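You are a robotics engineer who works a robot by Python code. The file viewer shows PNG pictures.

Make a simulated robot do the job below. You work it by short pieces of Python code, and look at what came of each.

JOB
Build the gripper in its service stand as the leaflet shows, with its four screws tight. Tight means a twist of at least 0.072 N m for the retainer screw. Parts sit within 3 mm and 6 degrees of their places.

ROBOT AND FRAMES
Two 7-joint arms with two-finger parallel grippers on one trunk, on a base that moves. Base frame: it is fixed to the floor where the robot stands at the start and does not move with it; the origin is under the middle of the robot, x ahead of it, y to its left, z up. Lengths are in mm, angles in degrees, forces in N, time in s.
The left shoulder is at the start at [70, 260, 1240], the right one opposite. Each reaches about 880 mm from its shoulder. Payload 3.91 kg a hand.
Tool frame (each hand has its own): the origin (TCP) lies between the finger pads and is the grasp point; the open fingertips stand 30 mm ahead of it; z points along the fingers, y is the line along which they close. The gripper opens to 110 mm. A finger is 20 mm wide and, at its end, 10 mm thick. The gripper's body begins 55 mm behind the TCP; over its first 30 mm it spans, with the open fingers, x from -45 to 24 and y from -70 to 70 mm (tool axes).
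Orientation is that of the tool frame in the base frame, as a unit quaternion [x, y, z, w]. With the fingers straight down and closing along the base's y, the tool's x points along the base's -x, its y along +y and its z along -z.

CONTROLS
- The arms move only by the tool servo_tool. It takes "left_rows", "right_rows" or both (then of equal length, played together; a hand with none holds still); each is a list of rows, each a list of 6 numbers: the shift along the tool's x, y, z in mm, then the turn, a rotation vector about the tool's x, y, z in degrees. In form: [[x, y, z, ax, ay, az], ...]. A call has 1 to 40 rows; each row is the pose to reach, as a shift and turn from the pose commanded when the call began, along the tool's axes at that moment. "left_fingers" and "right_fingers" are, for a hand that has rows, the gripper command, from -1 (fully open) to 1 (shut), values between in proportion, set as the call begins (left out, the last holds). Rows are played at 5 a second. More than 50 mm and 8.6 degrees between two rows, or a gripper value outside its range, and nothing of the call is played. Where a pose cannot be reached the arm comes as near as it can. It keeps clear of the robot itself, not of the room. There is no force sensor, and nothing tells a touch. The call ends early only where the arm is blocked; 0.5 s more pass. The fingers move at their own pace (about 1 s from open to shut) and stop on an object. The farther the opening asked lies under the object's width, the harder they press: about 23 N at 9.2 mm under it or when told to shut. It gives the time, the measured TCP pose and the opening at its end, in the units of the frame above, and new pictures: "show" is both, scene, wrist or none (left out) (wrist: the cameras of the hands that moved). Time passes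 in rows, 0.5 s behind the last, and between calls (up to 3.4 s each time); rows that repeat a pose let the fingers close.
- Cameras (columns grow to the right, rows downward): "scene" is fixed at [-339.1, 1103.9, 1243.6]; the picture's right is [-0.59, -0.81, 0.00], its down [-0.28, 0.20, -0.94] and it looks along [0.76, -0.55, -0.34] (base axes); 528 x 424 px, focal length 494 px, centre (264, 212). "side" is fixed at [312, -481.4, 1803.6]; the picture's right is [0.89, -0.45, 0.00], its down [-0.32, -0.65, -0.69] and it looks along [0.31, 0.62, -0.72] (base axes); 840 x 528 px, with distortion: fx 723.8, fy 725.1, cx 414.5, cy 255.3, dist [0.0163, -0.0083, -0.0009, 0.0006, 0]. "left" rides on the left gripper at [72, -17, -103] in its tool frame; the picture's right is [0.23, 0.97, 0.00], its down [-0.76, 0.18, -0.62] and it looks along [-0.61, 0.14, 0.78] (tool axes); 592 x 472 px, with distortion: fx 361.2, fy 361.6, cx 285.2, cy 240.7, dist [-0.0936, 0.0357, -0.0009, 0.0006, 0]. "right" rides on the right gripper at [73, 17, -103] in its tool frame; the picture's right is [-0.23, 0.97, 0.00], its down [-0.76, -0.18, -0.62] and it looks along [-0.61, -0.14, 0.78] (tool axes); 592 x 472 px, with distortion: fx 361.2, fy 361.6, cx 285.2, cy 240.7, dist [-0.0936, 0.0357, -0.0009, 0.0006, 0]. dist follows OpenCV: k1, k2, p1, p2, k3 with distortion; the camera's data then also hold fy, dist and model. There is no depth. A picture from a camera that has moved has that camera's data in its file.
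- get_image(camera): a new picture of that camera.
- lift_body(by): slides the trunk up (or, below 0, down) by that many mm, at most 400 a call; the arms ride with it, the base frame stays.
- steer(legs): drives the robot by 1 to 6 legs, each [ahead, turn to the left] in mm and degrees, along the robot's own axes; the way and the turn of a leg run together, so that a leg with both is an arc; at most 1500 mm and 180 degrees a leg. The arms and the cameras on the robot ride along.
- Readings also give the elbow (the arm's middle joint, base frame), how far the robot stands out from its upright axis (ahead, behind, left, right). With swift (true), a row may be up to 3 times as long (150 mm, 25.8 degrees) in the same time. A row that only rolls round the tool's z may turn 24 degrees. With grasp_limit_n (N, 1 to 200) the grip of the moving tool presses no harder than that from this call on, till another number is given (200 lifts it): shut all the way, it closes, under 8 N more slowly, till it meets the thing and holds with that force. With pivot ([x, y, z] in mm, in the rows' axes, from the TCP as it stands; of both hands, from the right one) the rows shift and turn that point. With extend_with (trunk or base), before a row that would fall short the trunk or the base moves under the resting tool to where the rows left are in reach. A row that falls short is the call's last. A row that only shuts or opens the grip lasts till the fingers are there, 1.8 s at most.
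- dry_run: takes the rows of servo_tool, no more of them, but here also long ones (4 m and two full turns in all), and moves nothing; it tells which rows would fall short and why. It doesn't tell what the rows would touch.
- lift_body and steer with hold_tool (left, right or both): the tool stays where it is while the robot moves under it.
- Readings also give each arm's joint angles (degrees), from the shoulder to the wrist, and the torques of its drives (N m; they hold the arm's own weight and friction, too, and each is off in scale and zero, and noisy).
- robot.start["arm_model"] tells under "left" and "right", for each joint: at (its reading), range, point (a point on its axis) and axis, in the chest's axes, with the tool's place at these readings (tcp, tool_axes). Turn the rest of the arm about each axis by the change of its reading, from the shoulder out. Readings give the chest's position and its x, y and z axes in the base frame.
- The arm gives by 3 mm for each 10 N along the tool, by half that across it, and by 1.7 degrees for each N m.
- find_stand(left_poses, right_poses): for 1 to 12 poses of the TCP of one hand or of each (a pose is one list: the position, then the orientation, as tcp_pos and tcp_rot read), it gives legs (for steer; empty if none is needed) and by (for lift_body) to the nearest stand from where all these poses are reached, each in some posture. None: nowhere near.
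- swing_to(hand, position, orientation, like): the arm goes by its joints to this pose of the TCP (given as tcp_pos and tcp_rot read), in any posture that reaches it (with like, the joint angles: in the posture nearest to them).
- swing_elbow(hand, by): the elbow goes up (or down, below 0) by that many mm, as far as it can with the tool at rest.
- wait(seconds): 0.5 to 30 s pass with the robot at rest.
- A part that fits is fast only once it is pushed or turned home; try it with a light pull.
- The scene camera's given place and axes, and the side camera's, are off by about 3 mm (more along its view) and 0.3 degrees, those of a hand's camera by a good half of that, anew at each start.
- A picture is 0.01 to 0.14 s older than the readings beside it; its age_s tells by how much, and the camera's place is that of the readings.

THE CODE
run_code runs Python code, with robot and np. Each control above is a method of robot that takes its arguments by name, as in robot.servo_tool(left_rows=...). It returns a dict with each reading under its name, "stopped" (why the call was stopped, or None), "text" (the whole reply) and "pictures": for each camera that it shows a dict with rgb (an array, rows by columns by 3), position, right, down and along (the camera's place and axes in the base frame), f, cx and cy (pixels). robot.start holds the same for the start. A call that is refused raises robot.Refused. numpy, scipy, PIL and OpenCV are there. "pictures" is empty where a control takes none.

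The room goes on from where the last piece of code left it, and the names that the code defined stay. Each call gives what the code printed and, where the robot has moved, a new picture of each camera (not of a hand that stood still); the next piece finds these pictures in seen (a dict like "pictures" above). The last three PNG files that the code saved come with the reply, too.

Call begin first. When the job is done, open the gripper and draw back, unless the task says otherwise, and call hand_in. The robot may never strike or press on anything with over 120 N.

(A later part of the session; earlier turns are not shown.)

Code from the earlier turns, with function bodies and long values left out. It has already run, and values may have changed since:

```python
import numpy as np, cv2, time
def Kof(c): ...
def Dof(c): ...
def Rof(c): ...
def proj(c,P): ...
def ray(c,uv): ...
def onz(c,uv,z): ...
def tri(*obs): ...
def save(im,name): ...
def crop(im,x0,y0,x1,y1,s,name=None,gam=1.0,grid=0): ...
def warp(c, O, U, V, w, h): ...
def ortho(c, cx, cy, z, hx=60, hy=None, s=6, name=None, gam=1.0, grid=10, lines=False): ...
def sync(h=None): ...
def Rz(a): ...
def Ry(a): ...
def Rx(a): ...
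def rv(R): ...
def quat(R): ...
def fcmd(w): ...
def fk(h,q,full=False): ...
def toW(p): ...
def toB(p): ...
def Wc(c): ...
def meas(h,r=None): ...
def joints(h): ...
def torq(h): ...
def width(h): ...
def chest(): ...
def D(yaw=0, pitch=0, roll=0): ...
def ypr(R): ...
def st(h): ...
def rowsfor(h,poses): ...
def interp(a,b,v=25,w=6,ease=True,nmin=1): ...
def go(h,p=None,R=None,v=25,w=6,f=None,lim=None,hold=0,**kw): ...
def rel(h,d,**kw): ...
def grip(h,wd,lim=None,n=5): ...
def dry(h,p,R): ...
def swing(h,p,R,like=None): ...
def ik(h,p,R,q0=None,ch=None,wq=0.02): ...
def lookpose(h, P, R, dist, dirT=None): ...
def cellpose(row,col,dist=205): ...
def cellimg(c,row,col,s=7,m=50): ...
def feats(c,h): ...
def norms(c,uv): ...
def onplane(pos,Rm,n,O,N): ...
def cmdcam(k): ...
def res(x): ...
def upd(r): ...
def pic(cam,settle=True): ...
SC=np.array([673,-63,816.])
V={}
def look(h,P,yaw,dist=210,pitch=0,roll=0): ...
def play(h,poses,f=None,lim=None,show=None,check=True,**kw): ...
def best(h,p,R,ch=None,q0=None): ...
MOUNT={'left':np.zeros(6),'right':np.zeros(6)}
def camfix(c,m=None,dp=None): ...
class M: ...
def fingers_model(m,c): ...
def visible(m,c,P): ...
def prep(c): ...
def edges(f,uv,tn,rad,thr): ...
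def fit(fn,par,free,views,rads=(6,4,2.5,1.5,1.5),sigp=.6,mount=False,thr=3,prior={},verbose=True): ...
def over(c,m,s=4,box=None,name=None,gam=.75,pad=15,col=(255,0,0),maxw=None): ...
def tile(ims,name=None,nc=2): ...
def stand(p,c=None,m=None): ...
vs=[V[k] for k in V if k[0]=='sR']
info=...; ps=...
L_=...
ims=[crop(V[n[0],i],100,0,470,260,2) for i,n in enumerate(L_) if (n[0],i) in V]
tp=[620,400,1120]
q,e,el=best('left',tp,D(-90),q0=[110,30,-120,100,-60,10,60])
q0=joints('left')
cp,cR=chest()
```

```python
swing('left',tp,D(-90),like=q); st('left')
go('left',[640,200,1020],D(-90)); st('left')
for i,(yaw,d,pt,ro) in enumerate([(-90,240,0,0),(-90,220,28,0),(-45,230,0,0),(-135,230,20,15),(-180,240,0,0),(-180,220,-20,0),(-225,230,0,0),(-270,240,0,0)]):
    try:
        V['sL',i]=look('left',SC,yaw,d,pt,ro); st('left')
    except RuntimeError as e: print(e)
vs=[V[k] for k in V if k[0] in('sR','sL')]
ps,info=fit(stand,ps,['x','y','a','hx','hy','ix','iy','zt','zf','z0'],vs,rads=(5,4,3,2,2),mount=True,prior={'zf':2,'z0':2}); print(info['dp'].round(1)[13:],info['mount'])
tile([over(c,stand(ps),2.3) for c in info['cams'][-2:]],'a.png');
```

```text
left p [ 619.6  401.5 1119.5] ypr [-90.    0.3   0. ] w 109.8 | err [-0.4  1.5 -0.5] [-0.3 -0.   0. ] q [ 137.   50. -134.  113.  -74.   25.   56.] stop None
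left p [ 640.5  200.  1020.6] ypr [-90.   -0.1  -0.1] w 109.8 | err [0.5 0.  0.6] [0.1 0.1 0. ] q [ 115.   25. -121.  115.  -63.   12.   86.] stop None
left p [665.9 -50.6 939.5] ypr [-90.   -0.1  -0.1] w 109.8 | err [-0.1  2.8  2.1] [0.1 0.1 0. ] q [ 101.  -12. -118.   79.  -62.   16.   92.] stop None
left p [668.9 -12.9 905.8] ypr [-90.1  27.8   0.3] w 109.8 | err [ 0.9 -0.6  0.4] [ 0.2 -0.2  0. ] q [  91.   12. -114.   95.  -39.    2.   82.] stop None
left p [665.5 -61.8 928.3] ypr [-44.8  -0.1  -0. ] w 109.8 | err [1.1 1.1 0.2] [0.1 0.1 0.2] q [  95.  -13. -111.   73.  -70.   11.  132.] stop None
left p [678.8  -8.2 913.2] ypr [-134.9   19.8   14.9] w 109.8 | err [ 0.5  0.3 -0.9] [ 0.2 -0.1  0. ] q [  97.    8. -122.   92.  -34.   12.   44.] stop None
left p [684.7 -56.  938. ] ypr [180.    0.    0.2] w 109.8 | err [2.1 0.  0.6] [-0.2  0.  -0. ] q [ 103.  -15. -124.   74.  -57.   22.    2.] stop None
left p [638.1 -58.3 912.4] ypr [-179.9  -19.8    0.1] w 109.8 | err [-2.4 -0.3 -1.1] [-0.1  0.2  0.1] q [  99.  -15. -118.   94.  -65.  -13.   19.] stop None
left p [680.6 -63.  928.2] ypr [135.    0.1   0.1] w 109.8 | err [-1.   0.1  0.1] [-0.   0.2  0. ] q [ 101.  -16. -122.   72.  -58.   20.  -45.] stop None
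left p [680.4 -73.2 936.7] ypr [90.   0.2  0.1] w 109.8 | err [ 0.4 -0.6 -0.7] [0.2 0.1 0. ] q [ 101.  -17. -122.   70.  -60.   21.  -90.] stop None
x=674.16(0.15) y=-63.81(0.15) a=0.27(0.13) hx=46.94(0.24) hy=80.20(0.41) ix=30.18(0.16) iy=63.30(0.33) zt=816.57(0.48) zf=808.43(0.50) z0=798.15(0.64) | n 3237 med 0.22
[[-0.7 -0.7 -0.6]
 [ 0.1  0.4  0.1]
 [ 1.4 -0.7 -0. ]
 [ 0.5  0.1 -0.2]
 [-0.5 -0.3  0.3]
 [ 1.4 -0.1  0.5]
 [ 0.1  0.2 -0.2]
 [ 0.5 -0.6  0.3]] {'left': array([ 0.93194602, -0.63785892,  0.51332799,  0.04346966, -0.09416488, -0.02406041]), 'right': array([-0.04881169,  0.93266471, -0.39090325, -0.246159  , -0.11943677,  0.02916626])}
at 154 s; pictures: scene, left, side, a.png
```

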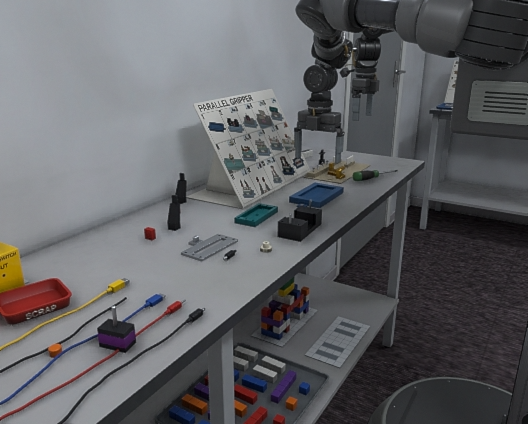

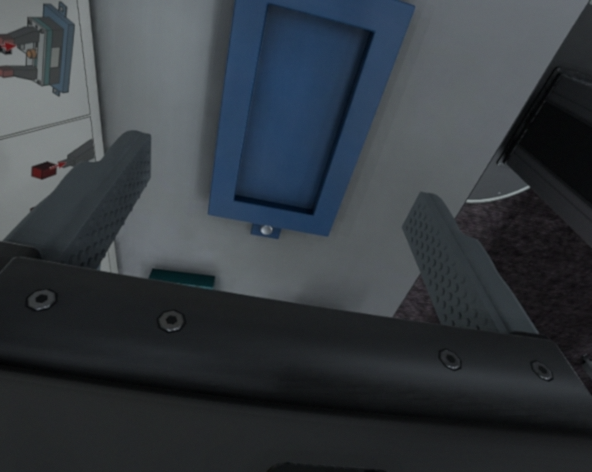

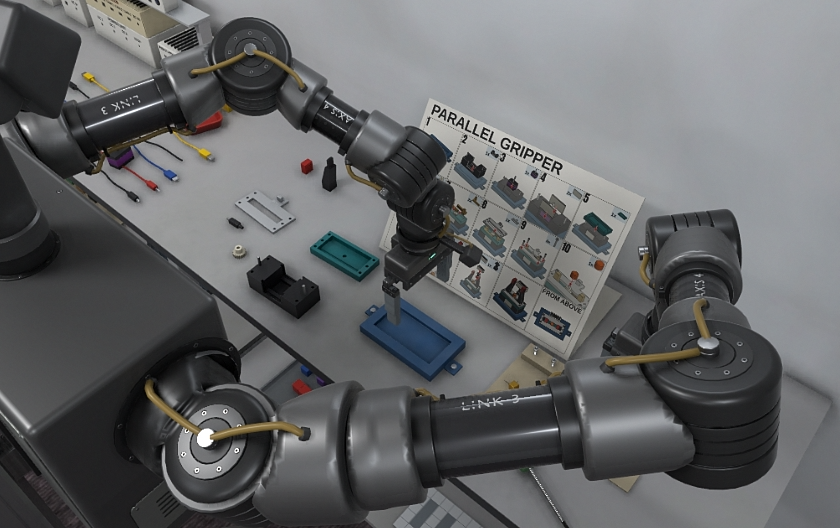

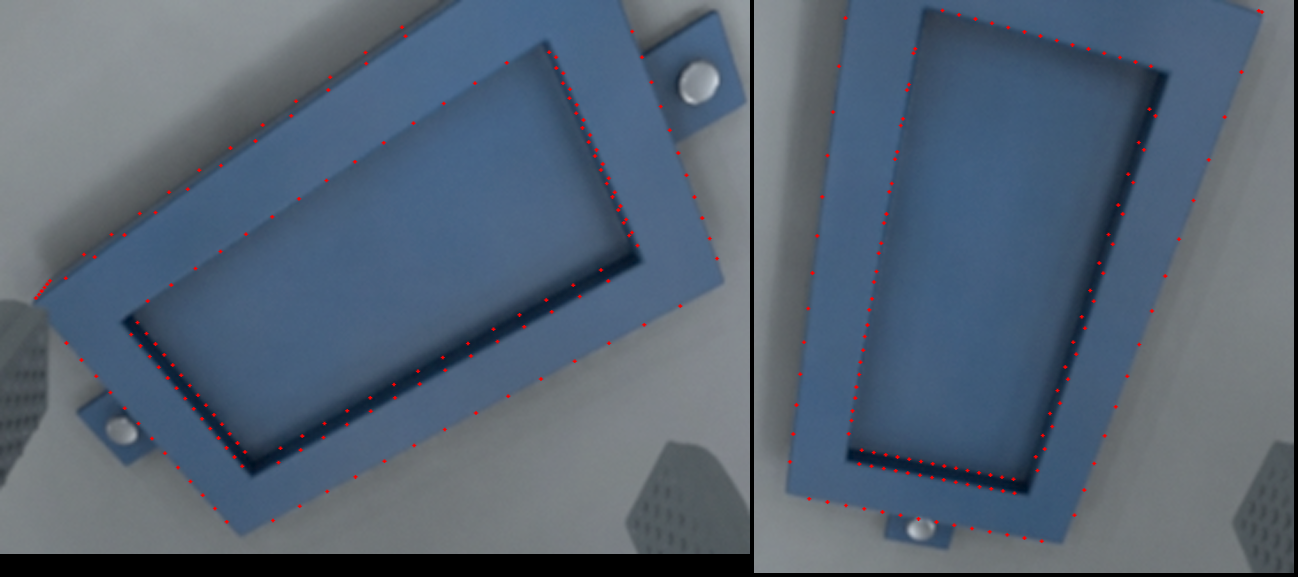

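```python
MOUNT.update(info['mount'])
L_=[('hous',[611,186,830],-270,210,0),('hous',[611,186,830],-180,200,10),('teal',[734,152,810],-180,215,0),('teal',[734,152,810],-90,215,10),('hous',[611,186,830],-90,210,15),('pin',[612,312,810],-90,185,10),('plate',[726,367,805],-90,220,0),('plate',[726,367,805],-20,220,10)]
for i,(n,P,yaw,d,pt) in enumerate(L_):
    try:
        V[n,i]=look('left',P,yaw,d,pt); st('left')
    except RuntimeError as e: print(e)
ims=[crop(V[n[0],i],110,0,470,260,2,gam=.6) for i,n in enumerate(L_) if (n[0],i) in V]
tile(ims[:4],'a.png');tile(ims[4:],'b.png');
```

```text
left p [614.6 187.7 923.6] ypr [90.   0.2  0.1] w 109.8 | err [-0.4  1.1  0.2] [0.2 0.1 0. ] q [ 105.   22. -126.  116.  -57.   -0.  -90.] stop None
left p [622.1 190.5 912.7] ypr [-180.    10.     0.2] w 109.8 | err [ 0.5  1.5 -0.7] [-0.2 -0.   0.1] q [  98.   23. -119.  105.  -65.   10.  -10.] stop None
left p [735.3 157.2 907.6] ypr [-179.9   -0.1    0. ] w 109.8 | err [ 0.2  0.7 -0.4] [-0.  -0.1  0.1] q [  98.   13. -121.   83.  -62.   11.  -20.] stop None
left p [730.3 169.4 906.1] ypr [-90.   10.   -0.1] w 109.8 | err [ 0.8 -0.7 -0.3] [0.  0.1 0. ] q [  86.   24. -101.   84.  -69.    3.   59.] stop None
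left p [608.5 210.6 920.6] ypr [-89.9  15.2   0.1] w 109.8 | err [1.5 1.  0.3] [-0.2 -0.1  0.1] q [ 85.  42. -98. 118. -67.  -5.  73.] stop None
left p [610.5 316.5 879.8] ypr [-90.   10.1   0.1] w 109.8 | err [-0.   1.3 -0.7] [-0.1 -0.1  0. ] q [  81.   53. -100.  112.  -67.   -6.   56.] stop None
left p [720.7 369.5 905.9] ypr [-90.    0.3   0. ] w 109.8 | err [-0.3 -0.3 -1.8] [-0.3 -0.   0. ] q [  92.   41. -110.   85.  -72.    4.   43.] stop None
left p [704.4 369.6 905.8] ypr [-20.1   9.9   0. ] w 109.8 | err [-0.6  0.2  0.1] [ 0.1  0.1 -0.1] q [ 86.  51. -98.  97. -70.  -8. 115.] stop None
at 177 s; pictures: scene, left, side, a.png, b.png
```

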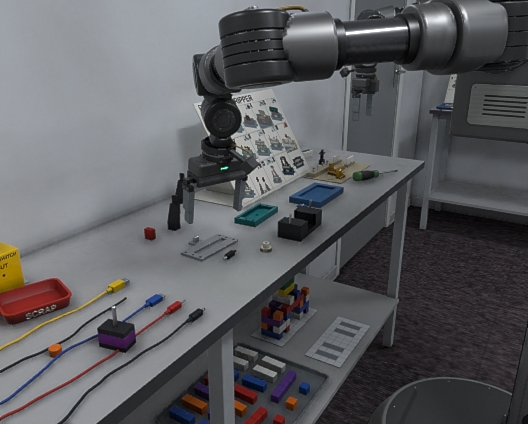

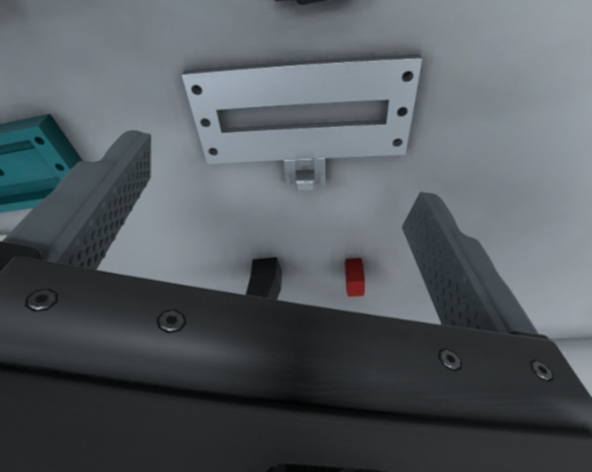

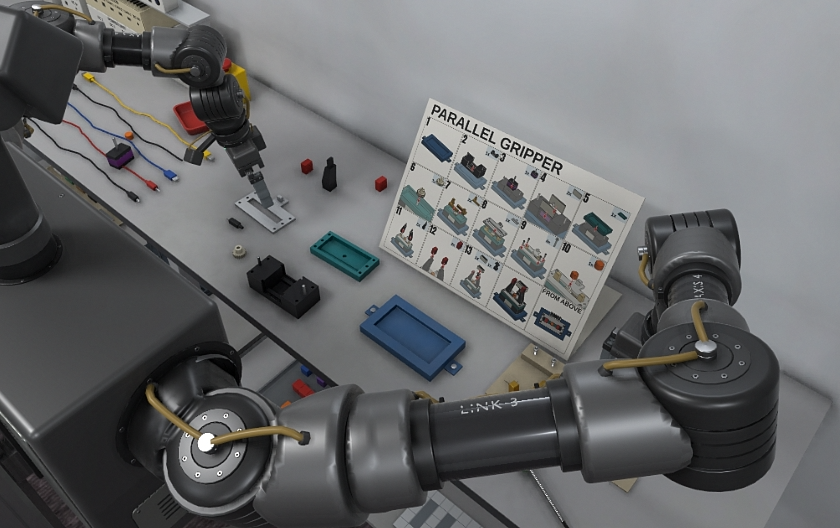

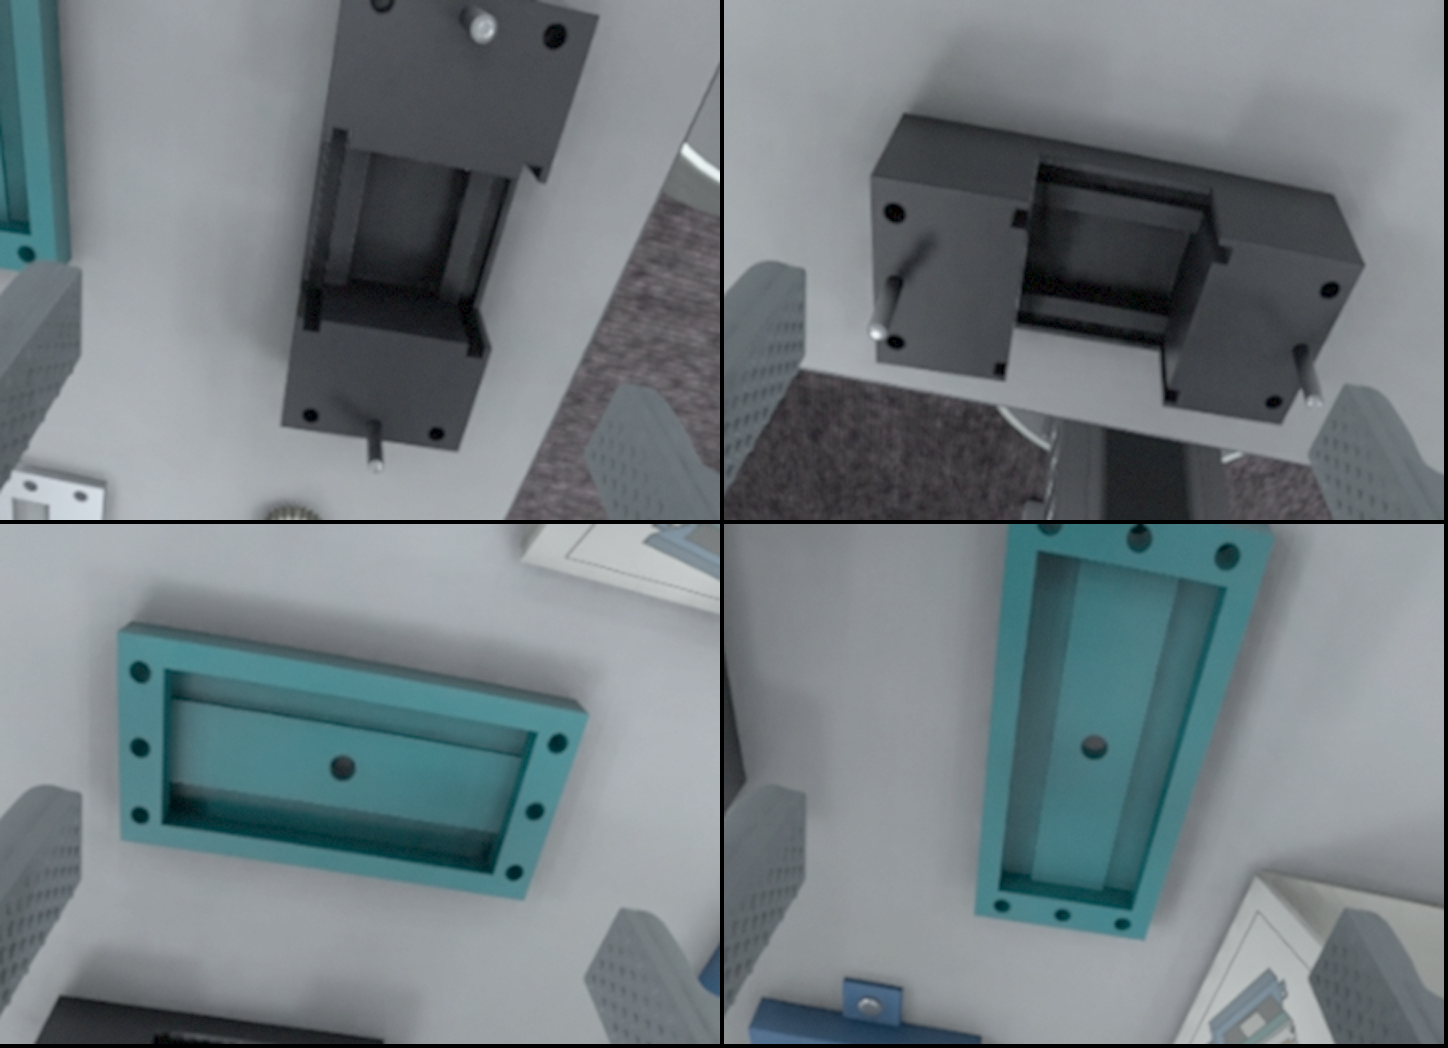

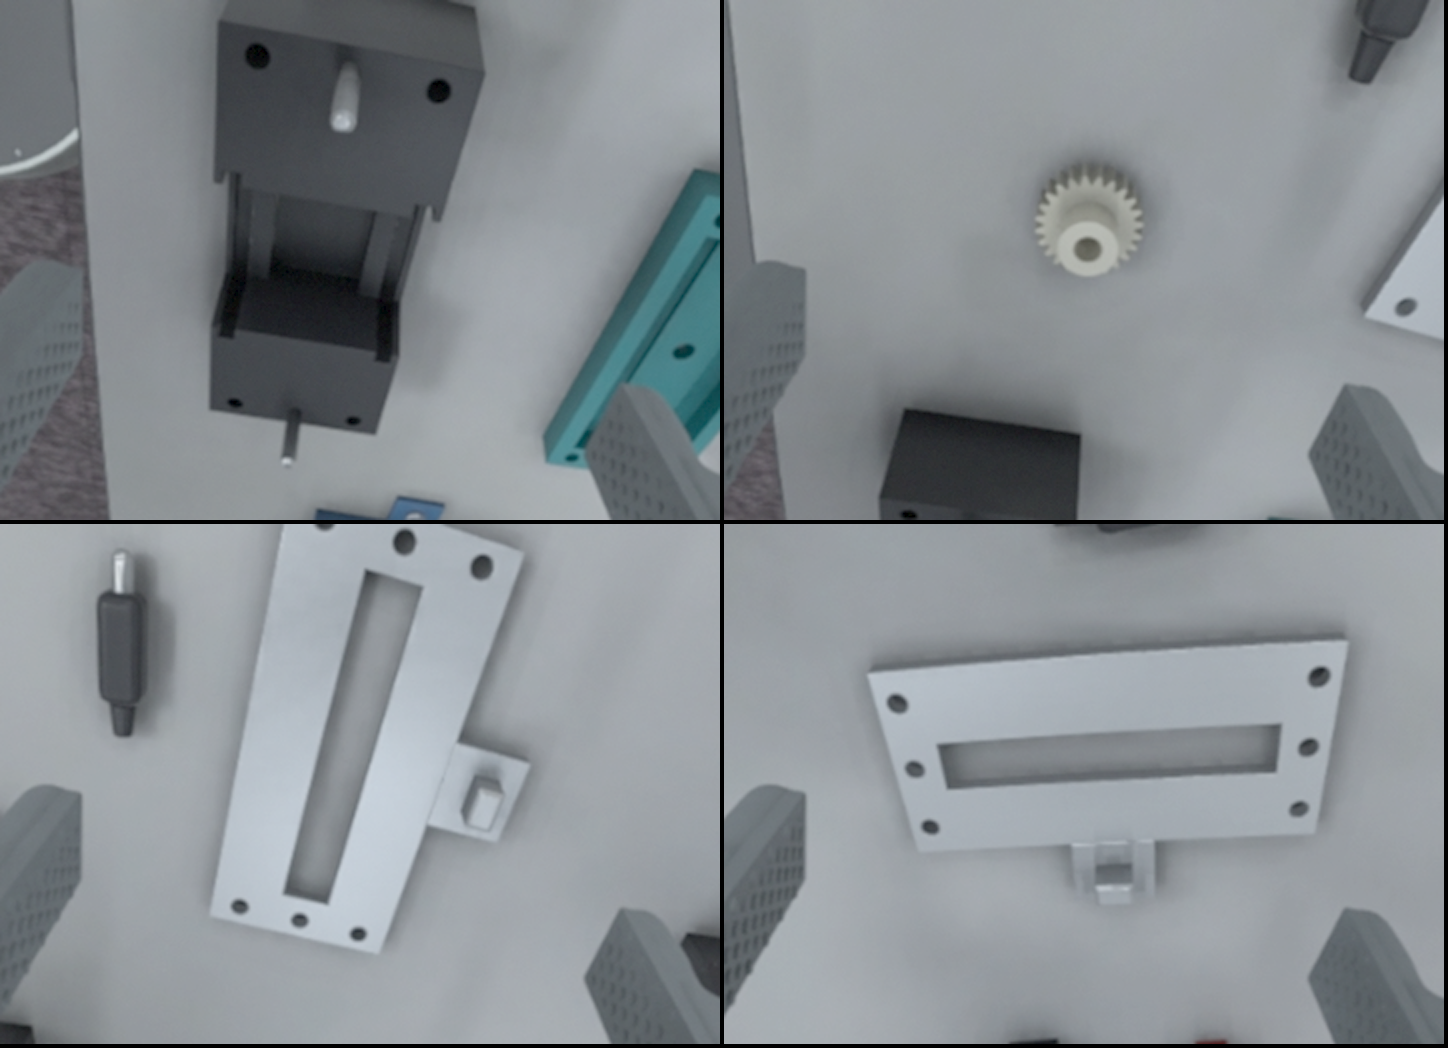

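```python
go('left',[660,330,980],D(-90))
def pose(p,m,c=None):
    R=Rz(p['a'])@Ry(p.get('ry',0))@Rx(p.get('rx',0)); m.at([p['x'],p['y'],p['z']],R); return m
def housing(p,c=None,m=None):
    m=pose(p,m or M()); a,b,h,w=p['hx'],p['hy'],p['h'],p['w']
    m.rect(-a,a,-b,b,0,12)
    for s in(1,-1):
        m.solid(-a,a,s*(w+3.5),s*b,0,h); m.solid(-p['g0'],p['g0'],s*w,s*b,0,h)
        m.line([-a,s*b,h],[a,s*b,h]); m.line([-p['g0'],s*w,h],[p['g0'],s*w,h])
        for t in(1,-1):
            m.solid(t*p['g1'],t*a,s*w,s*b,0,h)
            m.line([t*a,s*w,h],[t*a,s*b,h]); m.line([t*a,s*b,0],[t*a,s*b,h],6); m.line([t*a,s*w,p['sill']],[t*a,s*w,h],6)
            m.circ(t*p['sx'],s*p['sy'],p['sr'],h,12)
            m.line([t*p['g0'],s*w,h],[t*p['g0'],s*p['gy'],h],3); m.line([t*p['g1'],s*w,h],[t*p['g1'],s*p['gy'],h],3); m.line([t*p['g0'],s*p['gy'],h],[t*p['g1'],s*p['gy'],h],3)
        m.cyl(0,s*p['sy'],p['pr'],h,h+p['ph'],top=False,bottom=False)
        m.line([s*a,-w,p['sill']],[s*a,w,p['sill']]); m.line([s*p['mx'],-w,p['sill2']],[s*p['mx'],w,p['sill2']])
        m.solid(s*p['mx'],s*a,-w,w,0,min(p['sill'],p['sill2']))
    m.solid(-a,a,-w,w,0,3)
    return m
ph=dict(x=611,y=186,z=799,a=0,hx=29,hy=62,h=38,w=22,g0=22,g1=27,gy=25,sill=12,sill2=12,mx=15,sx=20,sy=56,sr=2.5,pr=2,ph=20)
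hv=[V[k] for k in V if k[0]=='hous']
print(tri((camfix(hv[0]),(110+375/2,428/2)),(camfix(hv[1]),(110+(893-724)/2,287/2))))
tile([ortho(camfix(c),611,186,837,45,75,4.5,gam=.5) for c in hv],'a.png');
tile([ortho(camfix(V['teal',2]),734,152,814,45,75,4.5),ortho(camfix(V['teal',3]),734,152,814,45,75,4.5),ortho(camfix(V['plate',6]),726,367,803,55,75,4.5),ortho(camfix(V['plate',7]),726,367,803,55,75,4.5)],'b.png');
```

```text
(array([596.33300992, 236.29102688, 839.95016405]), [0.5243094550834018, 0.6196610282044654])
at 180 s; pictures: scene, left, side, a.png, b.png
```

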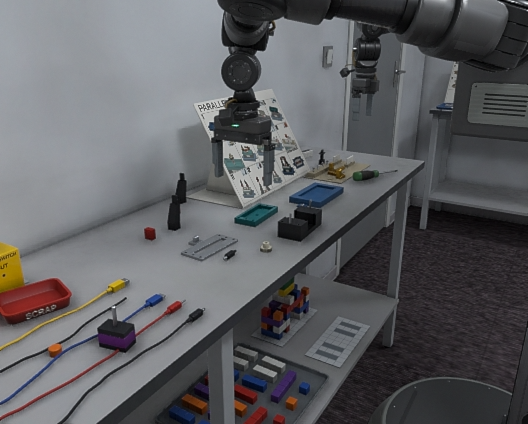

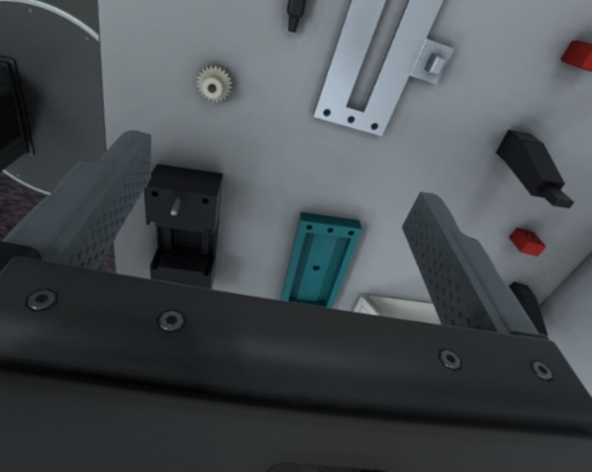

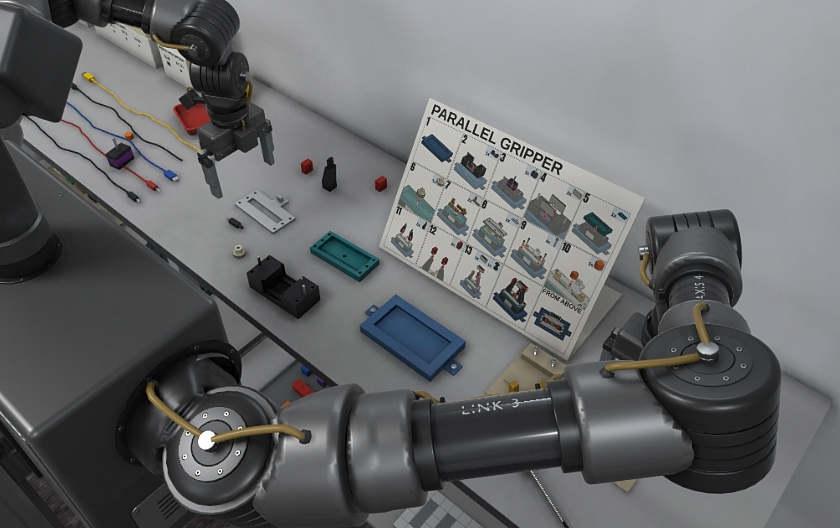

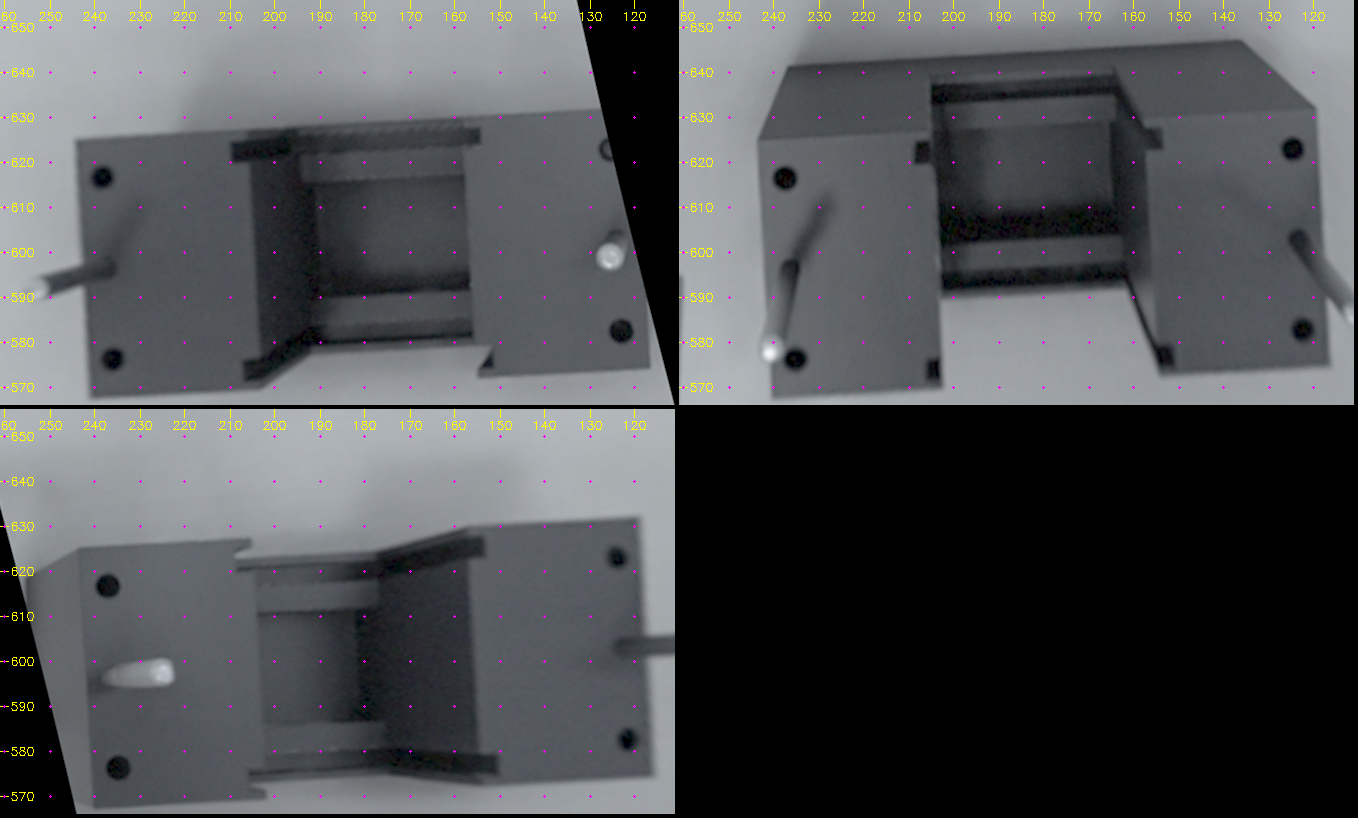

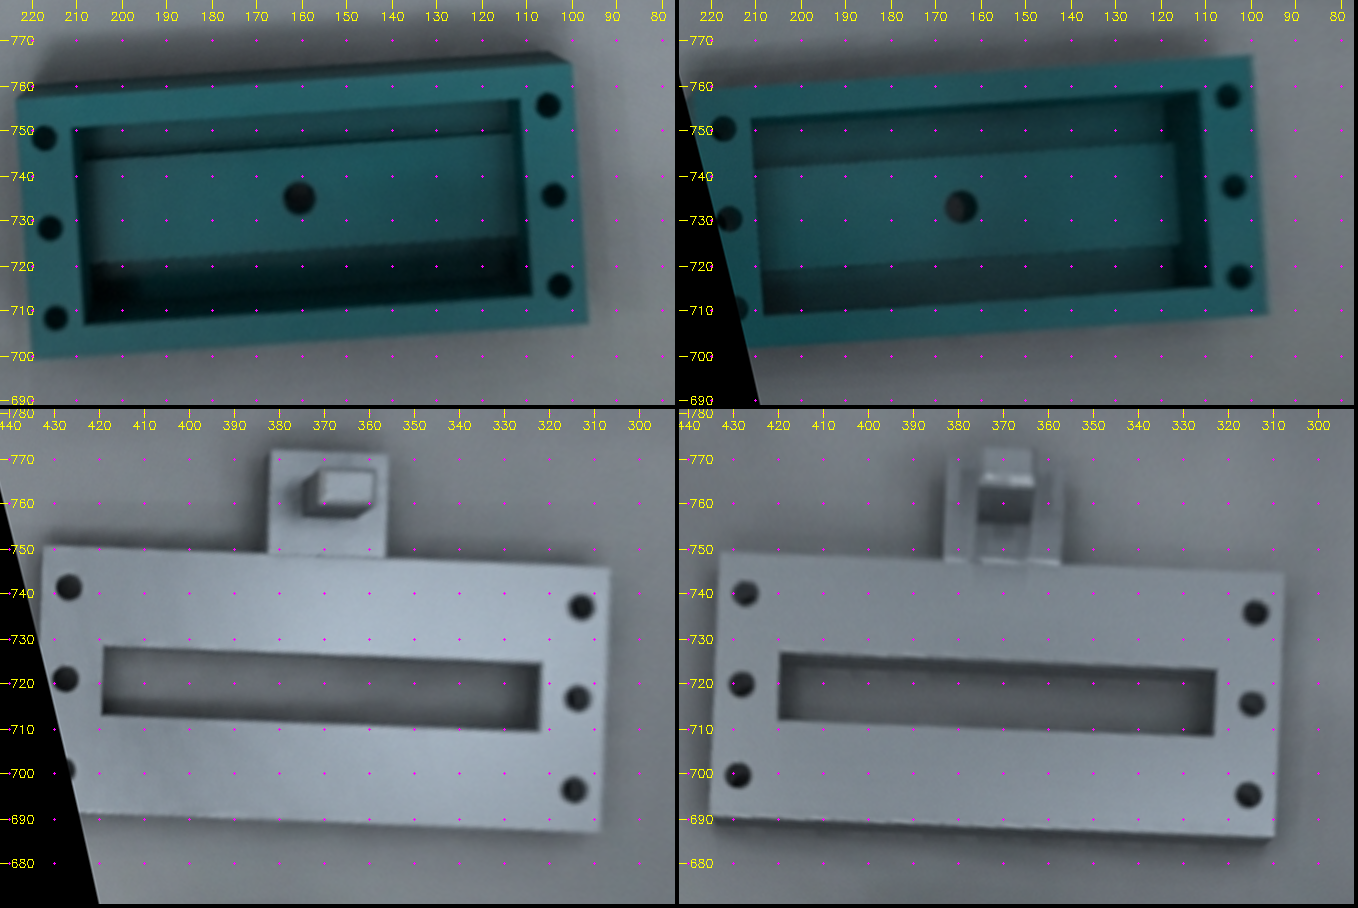

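```python
ph.update(x=600,y=180,a=3.3,hx=29,hy=62,h=38,w=23.5,g0=22.3,g1=26.8,gy=27.5,z=799,sill=11,sill2=12,mx=14.5,sx=20.3,sy=56.5)
ph,info=fit(housing,ph,['x','y','z','a','hx','hy','h','w','g0','g1','gy','sill','sill2','mx','sx','sy','sr','pr'],hv,rads=(4,3,2,2,2),thr=1.5,prior={'z':1,'sill':3,'sill2':3,'mx':2,'g0':1,'g1':1,'gy':1,'sr':1,'pr':1})
tile([over(c,housing(ph),3,gam=.5) for c in info['cams']],'a.png',3); print(info['dp'])
def teal(p,c=None,m=None):
    m=pose(p,m or M()); a,b,h,ia,ib=p['hx'],p['hy'],p['h'],p['ix'],p['iy']
    m.box(-a,a,-b,b,0,h,12,solid=False); m.rect(-ia,ia,-ib,ib,h,12)
    m.solid(-a,a,-b,b,0,p['f0']); m.solid(-p['rw'],p['rw'],-b,b,0,p['f1'])
    m.circ(0,0,p['cr'],p['f1'],14)
    for s in(1,-1):
        m.solid(s*ia,s*a,-b,b,0,h); m.solid(-a,a,s*ib,s*b,0,h)
        m.line([s*p['rw'],-ib,p['f1']],[s*p['rw'],ib,p['f1']]); m.line([s*ia,-ib,p['f0']],[s*ia,ib,p['f0']]); m.line([-p['rw'],s*ib,p['f1']],[p['rw'],s*ib,p['f1']],5)
        m.circ(0,s*p['sy'],p['pr'],h,12)
        for t in(1,-1): m.circ(t*p['sx'],s*p['sy'],p['sr'],h,12)
    return m
pt=dict(x=733.5,y=160,z=799,a=3.5,hx=29,hy=62,h=15,ix=22,iy=50,f0=3,f1=5,rw=12,cr=3.5,sx=20.3,sy=56.5,pr=2.8,sr=2.8)
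tv=[V['teal',2],V['teal',3],V['hous',4]]
pt,info=fit(teal,pt,[k for k in pt],tv,rads=(4,3,2,2,2),thr=1.5,prior={'z':1,'f0':2,'f1':2})
ims=[over(c,teal(pt),3,gam=.6) for c in info['cams'][:2]]
def plate(p,c=None,m=None):
    m=pose(p,m or M()); a,b,h,ia,ib=p['hx'],p['hy'],p['h'],p['ix'],p['iy']
    m.box(-a,a,-b,b,0,h,12,solid=False); m.rect(-ia,ia,-ib,ib,h,12); m.rect(-ia,ia,-ib,ib,0,8)
    for s in(1,-1):
        m.solid(s*ia,s*a,-b,b,0,h); m.solid(-a,a,s*ib,s*b,0,h)
        m.circ(0,s*p['sy'],p['pr'],h,12)
        for t in(1,-1): m.circ(t*p['sx'],s*p['sy'],p['sr'],h,12)
    m.box(a-1,p['tx'],-p['ty'],p['ty'],0,h,5); m.box(p['bx']-p['bw'],p['bx']+p['bw'],-p['bl'],p['bl'],h,h+p['bh'],5)
    return m
pp=dict(x=718,y=370.5,z=799,a=-2.2,hx=29.5,hy=62.5,h=4,ix=7.5,iy=48.5,sx=20.3,sy=56.5,pr=2.8,sr=2.8,tx=53,ty=13,bx=42,bw=4,bl=6,bh=11)
pv=[V['plate',6],V['plate',7]]
pp,info=fit(plate,pp,[k for k in pp],pv,rads=(3,2,2,2),thr=1.5,prior={'z':1,'h':1})
tile(ims+[over(c,plate(pp),3,gam=.6) for c in info['cams']],'b.png');
```

```text
x=599.77(0.37) y=180.13(0.36) z=799.07(0.68) a=3.23(0.04) hx=28.92(0.10) hy=62.23(0.20) h=38.53(0.40) w=23.75(0.11) g0=21.75(0.13) g1=26.55(0.14) gy=27.64(0.14) sill=11.74(0.48) sill2=11.77(0.46) mx=14.75(0.11) sx=20.15(0.10) sy=56.39(0.18) sr=2.50(0.06) pr=2.37(0.06) | n 765 med 0.20
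[[-0.11317447 -0.17446831 -0.37274364]
 [ 0.04166581  0.15500843  0.46523317]
 [ 0.07139252  0.01935229 -0.11853348]]
x=733.30(0.36) y=160.40(0.43) z=800.25(0.63) a=3.68(0.05) hx=28.90(0.11) hy=61.78(0.20) h=14.69(0.29) ix=21.94(0.10) iy=49.72(0.17) f0=4.29(0.44) f1=6.49(0.33) rw=11.80(0.09) cr=3.61(0.10) sx=19.96(0.10) sy=55.84(0.18) pr=2.61(0.08) sr=2.60(0.06) | n 635 med 0.12
x=719.25(0.51) y=370.47(0.47) z=799.72(0.85) a=-2.20(0.05) hx=29.93(0.15) hy=63.88(0.29) h=0.28(0.19) ix=7.78(0.08) iy=49.34(0.23) sx=20.56(0.14) sy=57.67(0.27) pr=2.76(0.09) sr=2.74(0.07) tx=53.36(0.32) ty=13.28(0.12) bx=42.33(0.27) bw=3.96(0.16) bl=6.02(0.13) bh=11.09(0.38) | n 627 med 0.13
at 180 s; pictures: a.png, b.png
```

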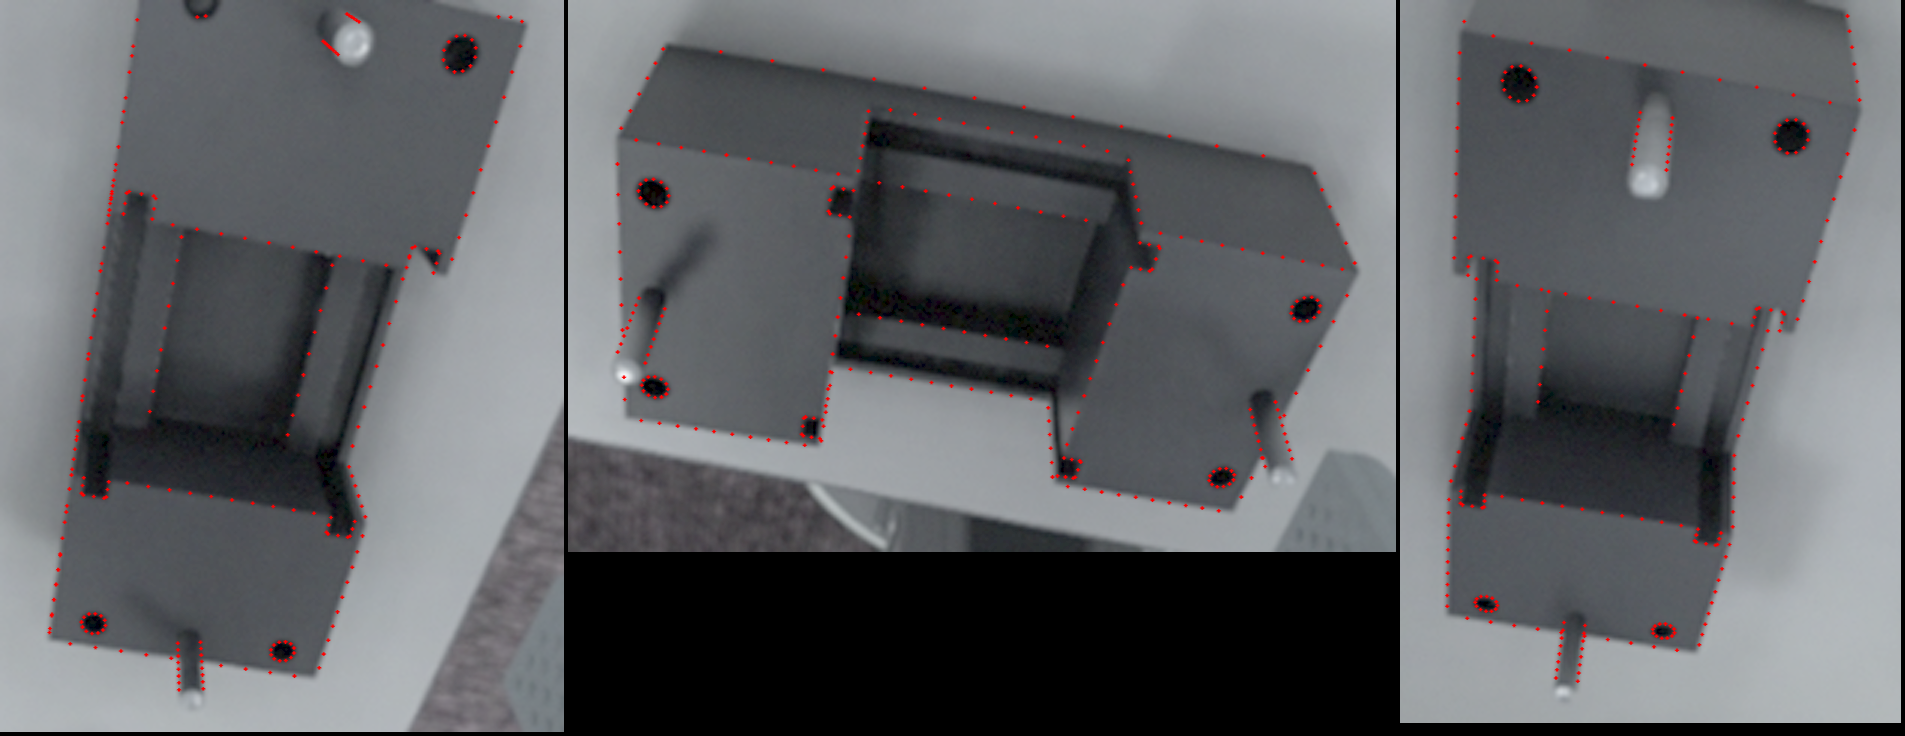

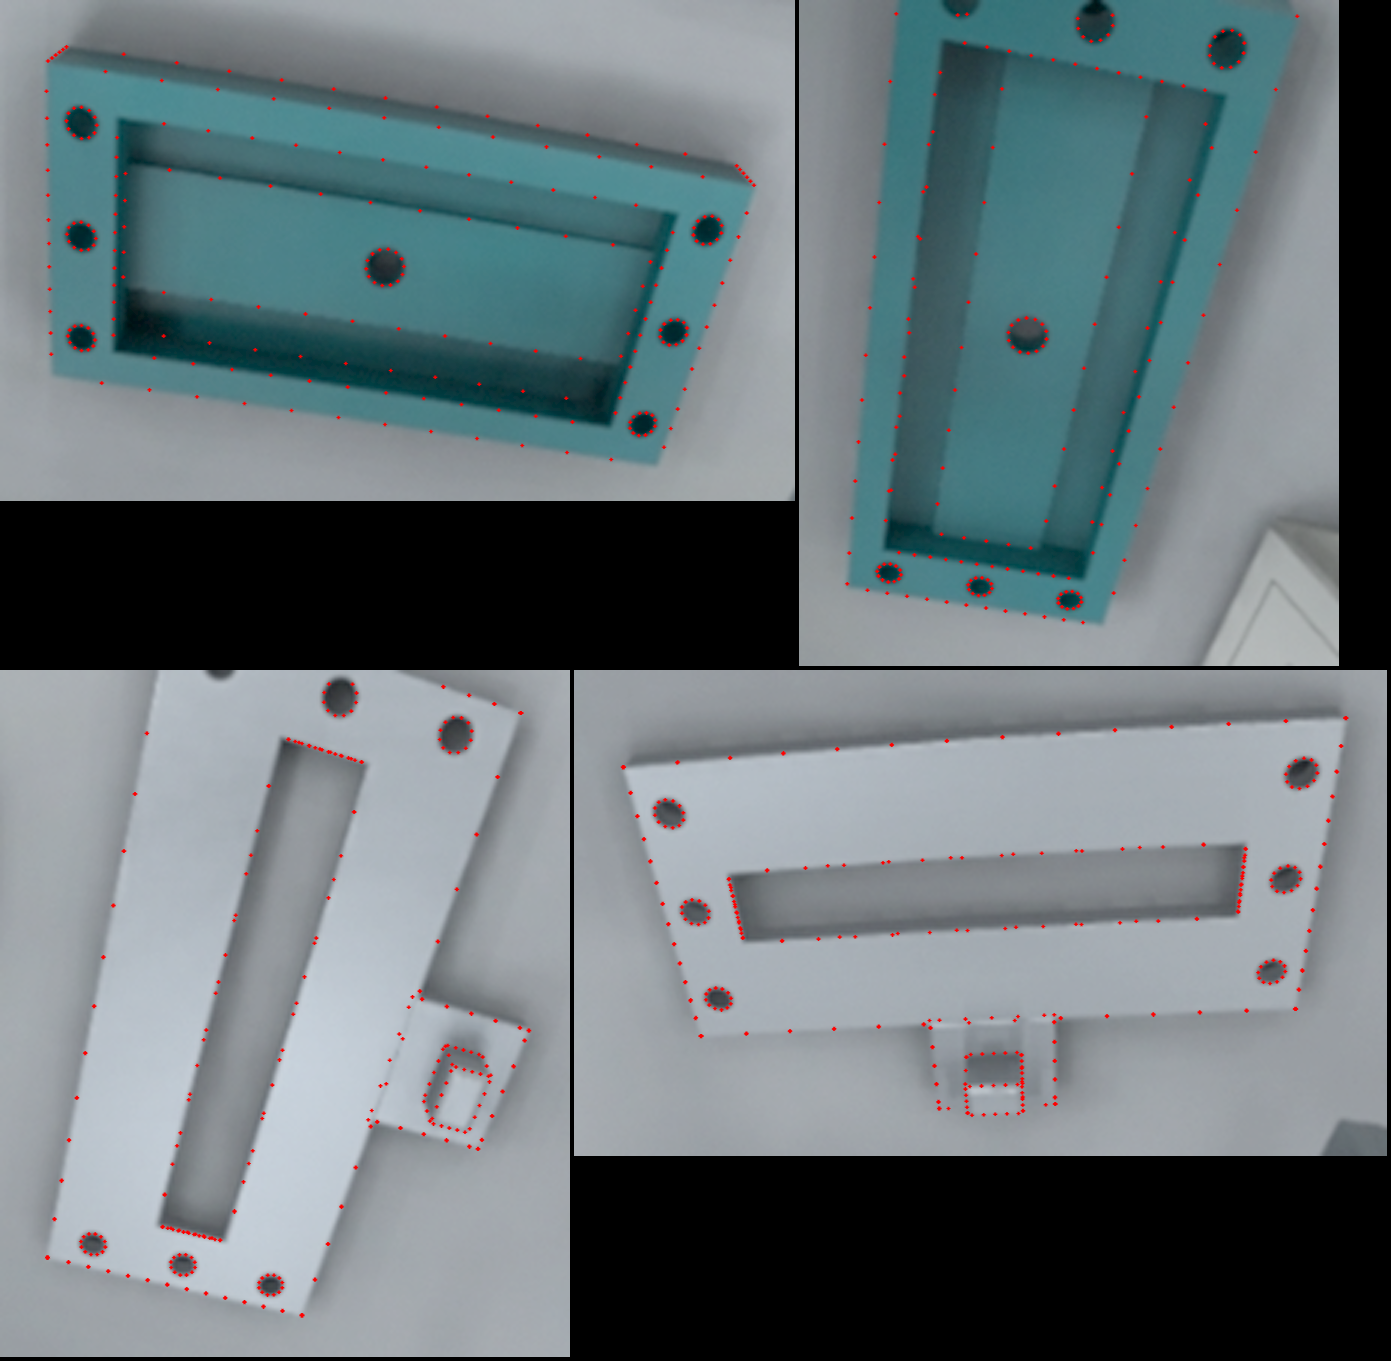

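```python
ph.update(hx=28.9,hy=62,h=38,sx=20,sy=56,z=799.7,w=23.7)
def T(p): return np.array([p['x'],p['y'],p['z']]),Rz(p['a'])@Ry(p.get('ry',0))@Rx(p.get('rx',0))
def resync(h,n=1):
    # replace the tracked command by the reading (free air only)
    sync(h)
o,Rh=T(ph); g=o+Rh@[0,33,44]
go('left',g+[0,0,70],D(-90+ph['a']),f=fcmd(84)); st('left')
go('left',g+[0,0,12],v=15); st('left')
c=pic('left')
p2,info=fit(housing,ph,['x','y','z','a'],[c],rads=(4,3,2,2),thr=1.5,prior={'z':.5})
over(info['cams'][0],housing(p2),2.5,name='a.png',gam=.5);
```

```text
left p [599.3 213.5 914.6] ypr [-86.9  -0.3  -0. ] w 83.9 | err [1.4 0.5 0.9] [ 0.3  0.  -0.1] q [  96.   30. -114.  119.  -69.   -5.   90.] stop None
left p [598.9 213.9 855.1] ypr [-86.9  -0.3  -0.2] w 83.9 | err [ 1.   0.8 -0.6] [ 0.3  0.2 -0.1] q [  90.   28. -118.  114.  -65.  -11.   86.] stop None
x=598.57(0.61) y=181.31(0.61) z=799.61(0.40) a=3.14(0.09) | n 147 med 0.24
at 185 s; pictures: scene, left, side, a.png
```

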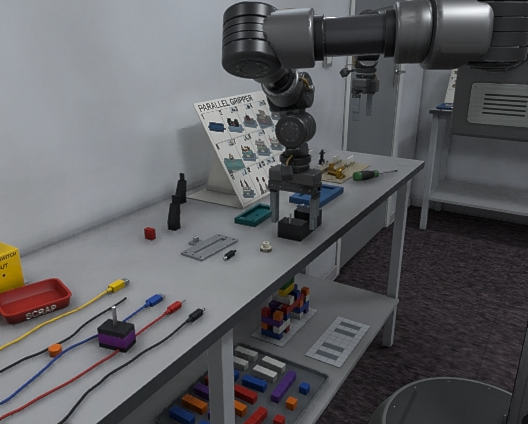

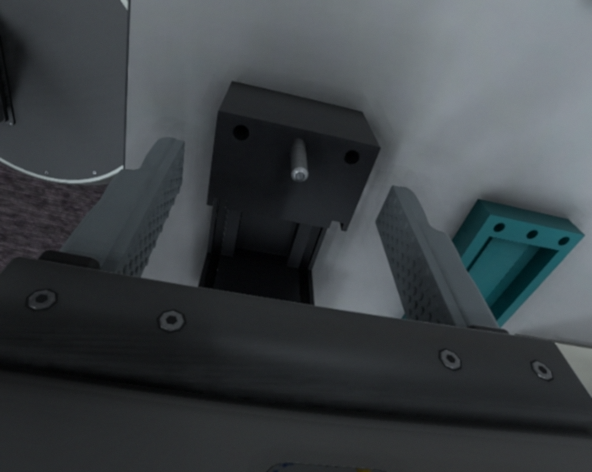

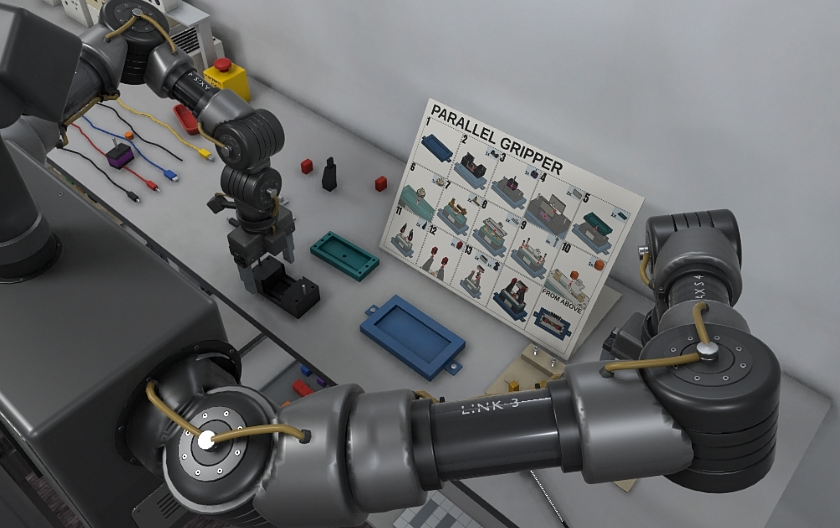

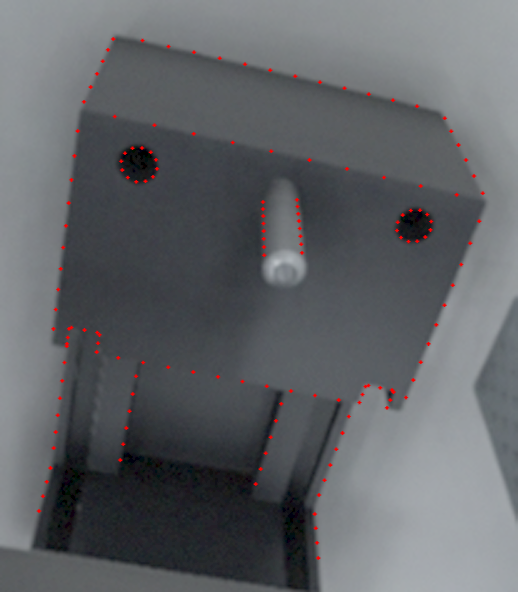

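```python
def toolof(c,dp=None):
    p,R=c['tool']; return (p+(0 if dp is None else dp)),R
o,Rh=T(p2); d=o+Rh@[0,33,44]-toolof(c,info['dp'][0])[0]; print(d)
rel('left',d,v=6)
grip('left',0,n=6); st('left')
rel('left',[0,0,35],v=8); st('left'); print(torq('left'))
c=pic('left')
p3,info=fit(housing,dict(p2,z=p2['z']+35,rx=0,ry=0),['x','y','z','a','rx','ry'],[c],rads=(6,4,3,2,2),thr=1.5)
over(info['cams'][0],housing(p3),2.5,name='a.png',gam=.5);
```

```text
[ -2.1997541    0.47562352 -12.00973348]
left p [597.1 212.9 842.7] ypr [-86.9  -0.1  -0.1] w 57.7 | err [ 1.4 -0.6 -1. ] [ 0.1  0.1 -0.1] q [  88.   28. -118.  113.  -64.  -12.   85.] stop None
left p [597.3 214.8 877.8] ypr [-86.8  -0.    0. ] w 57.7 | err [ 1.6  1.2 -0.9] [-0.  -0.  -0.1] q [  91.   29. -116.  116.  -66.  -10.   87.] stop None
[17.01 -1.29  6.6   2.1  -0.4   0.04  0.1 ]
x=598.40(0.61) y=181.32(0.62) z=834.85(0.66) a=3.60(0.11) rx=-0.18(0.20) ry=0.10(0.21) | n 138 med 0.31
at 190 s; pictures: scene, left, side, a.png
```

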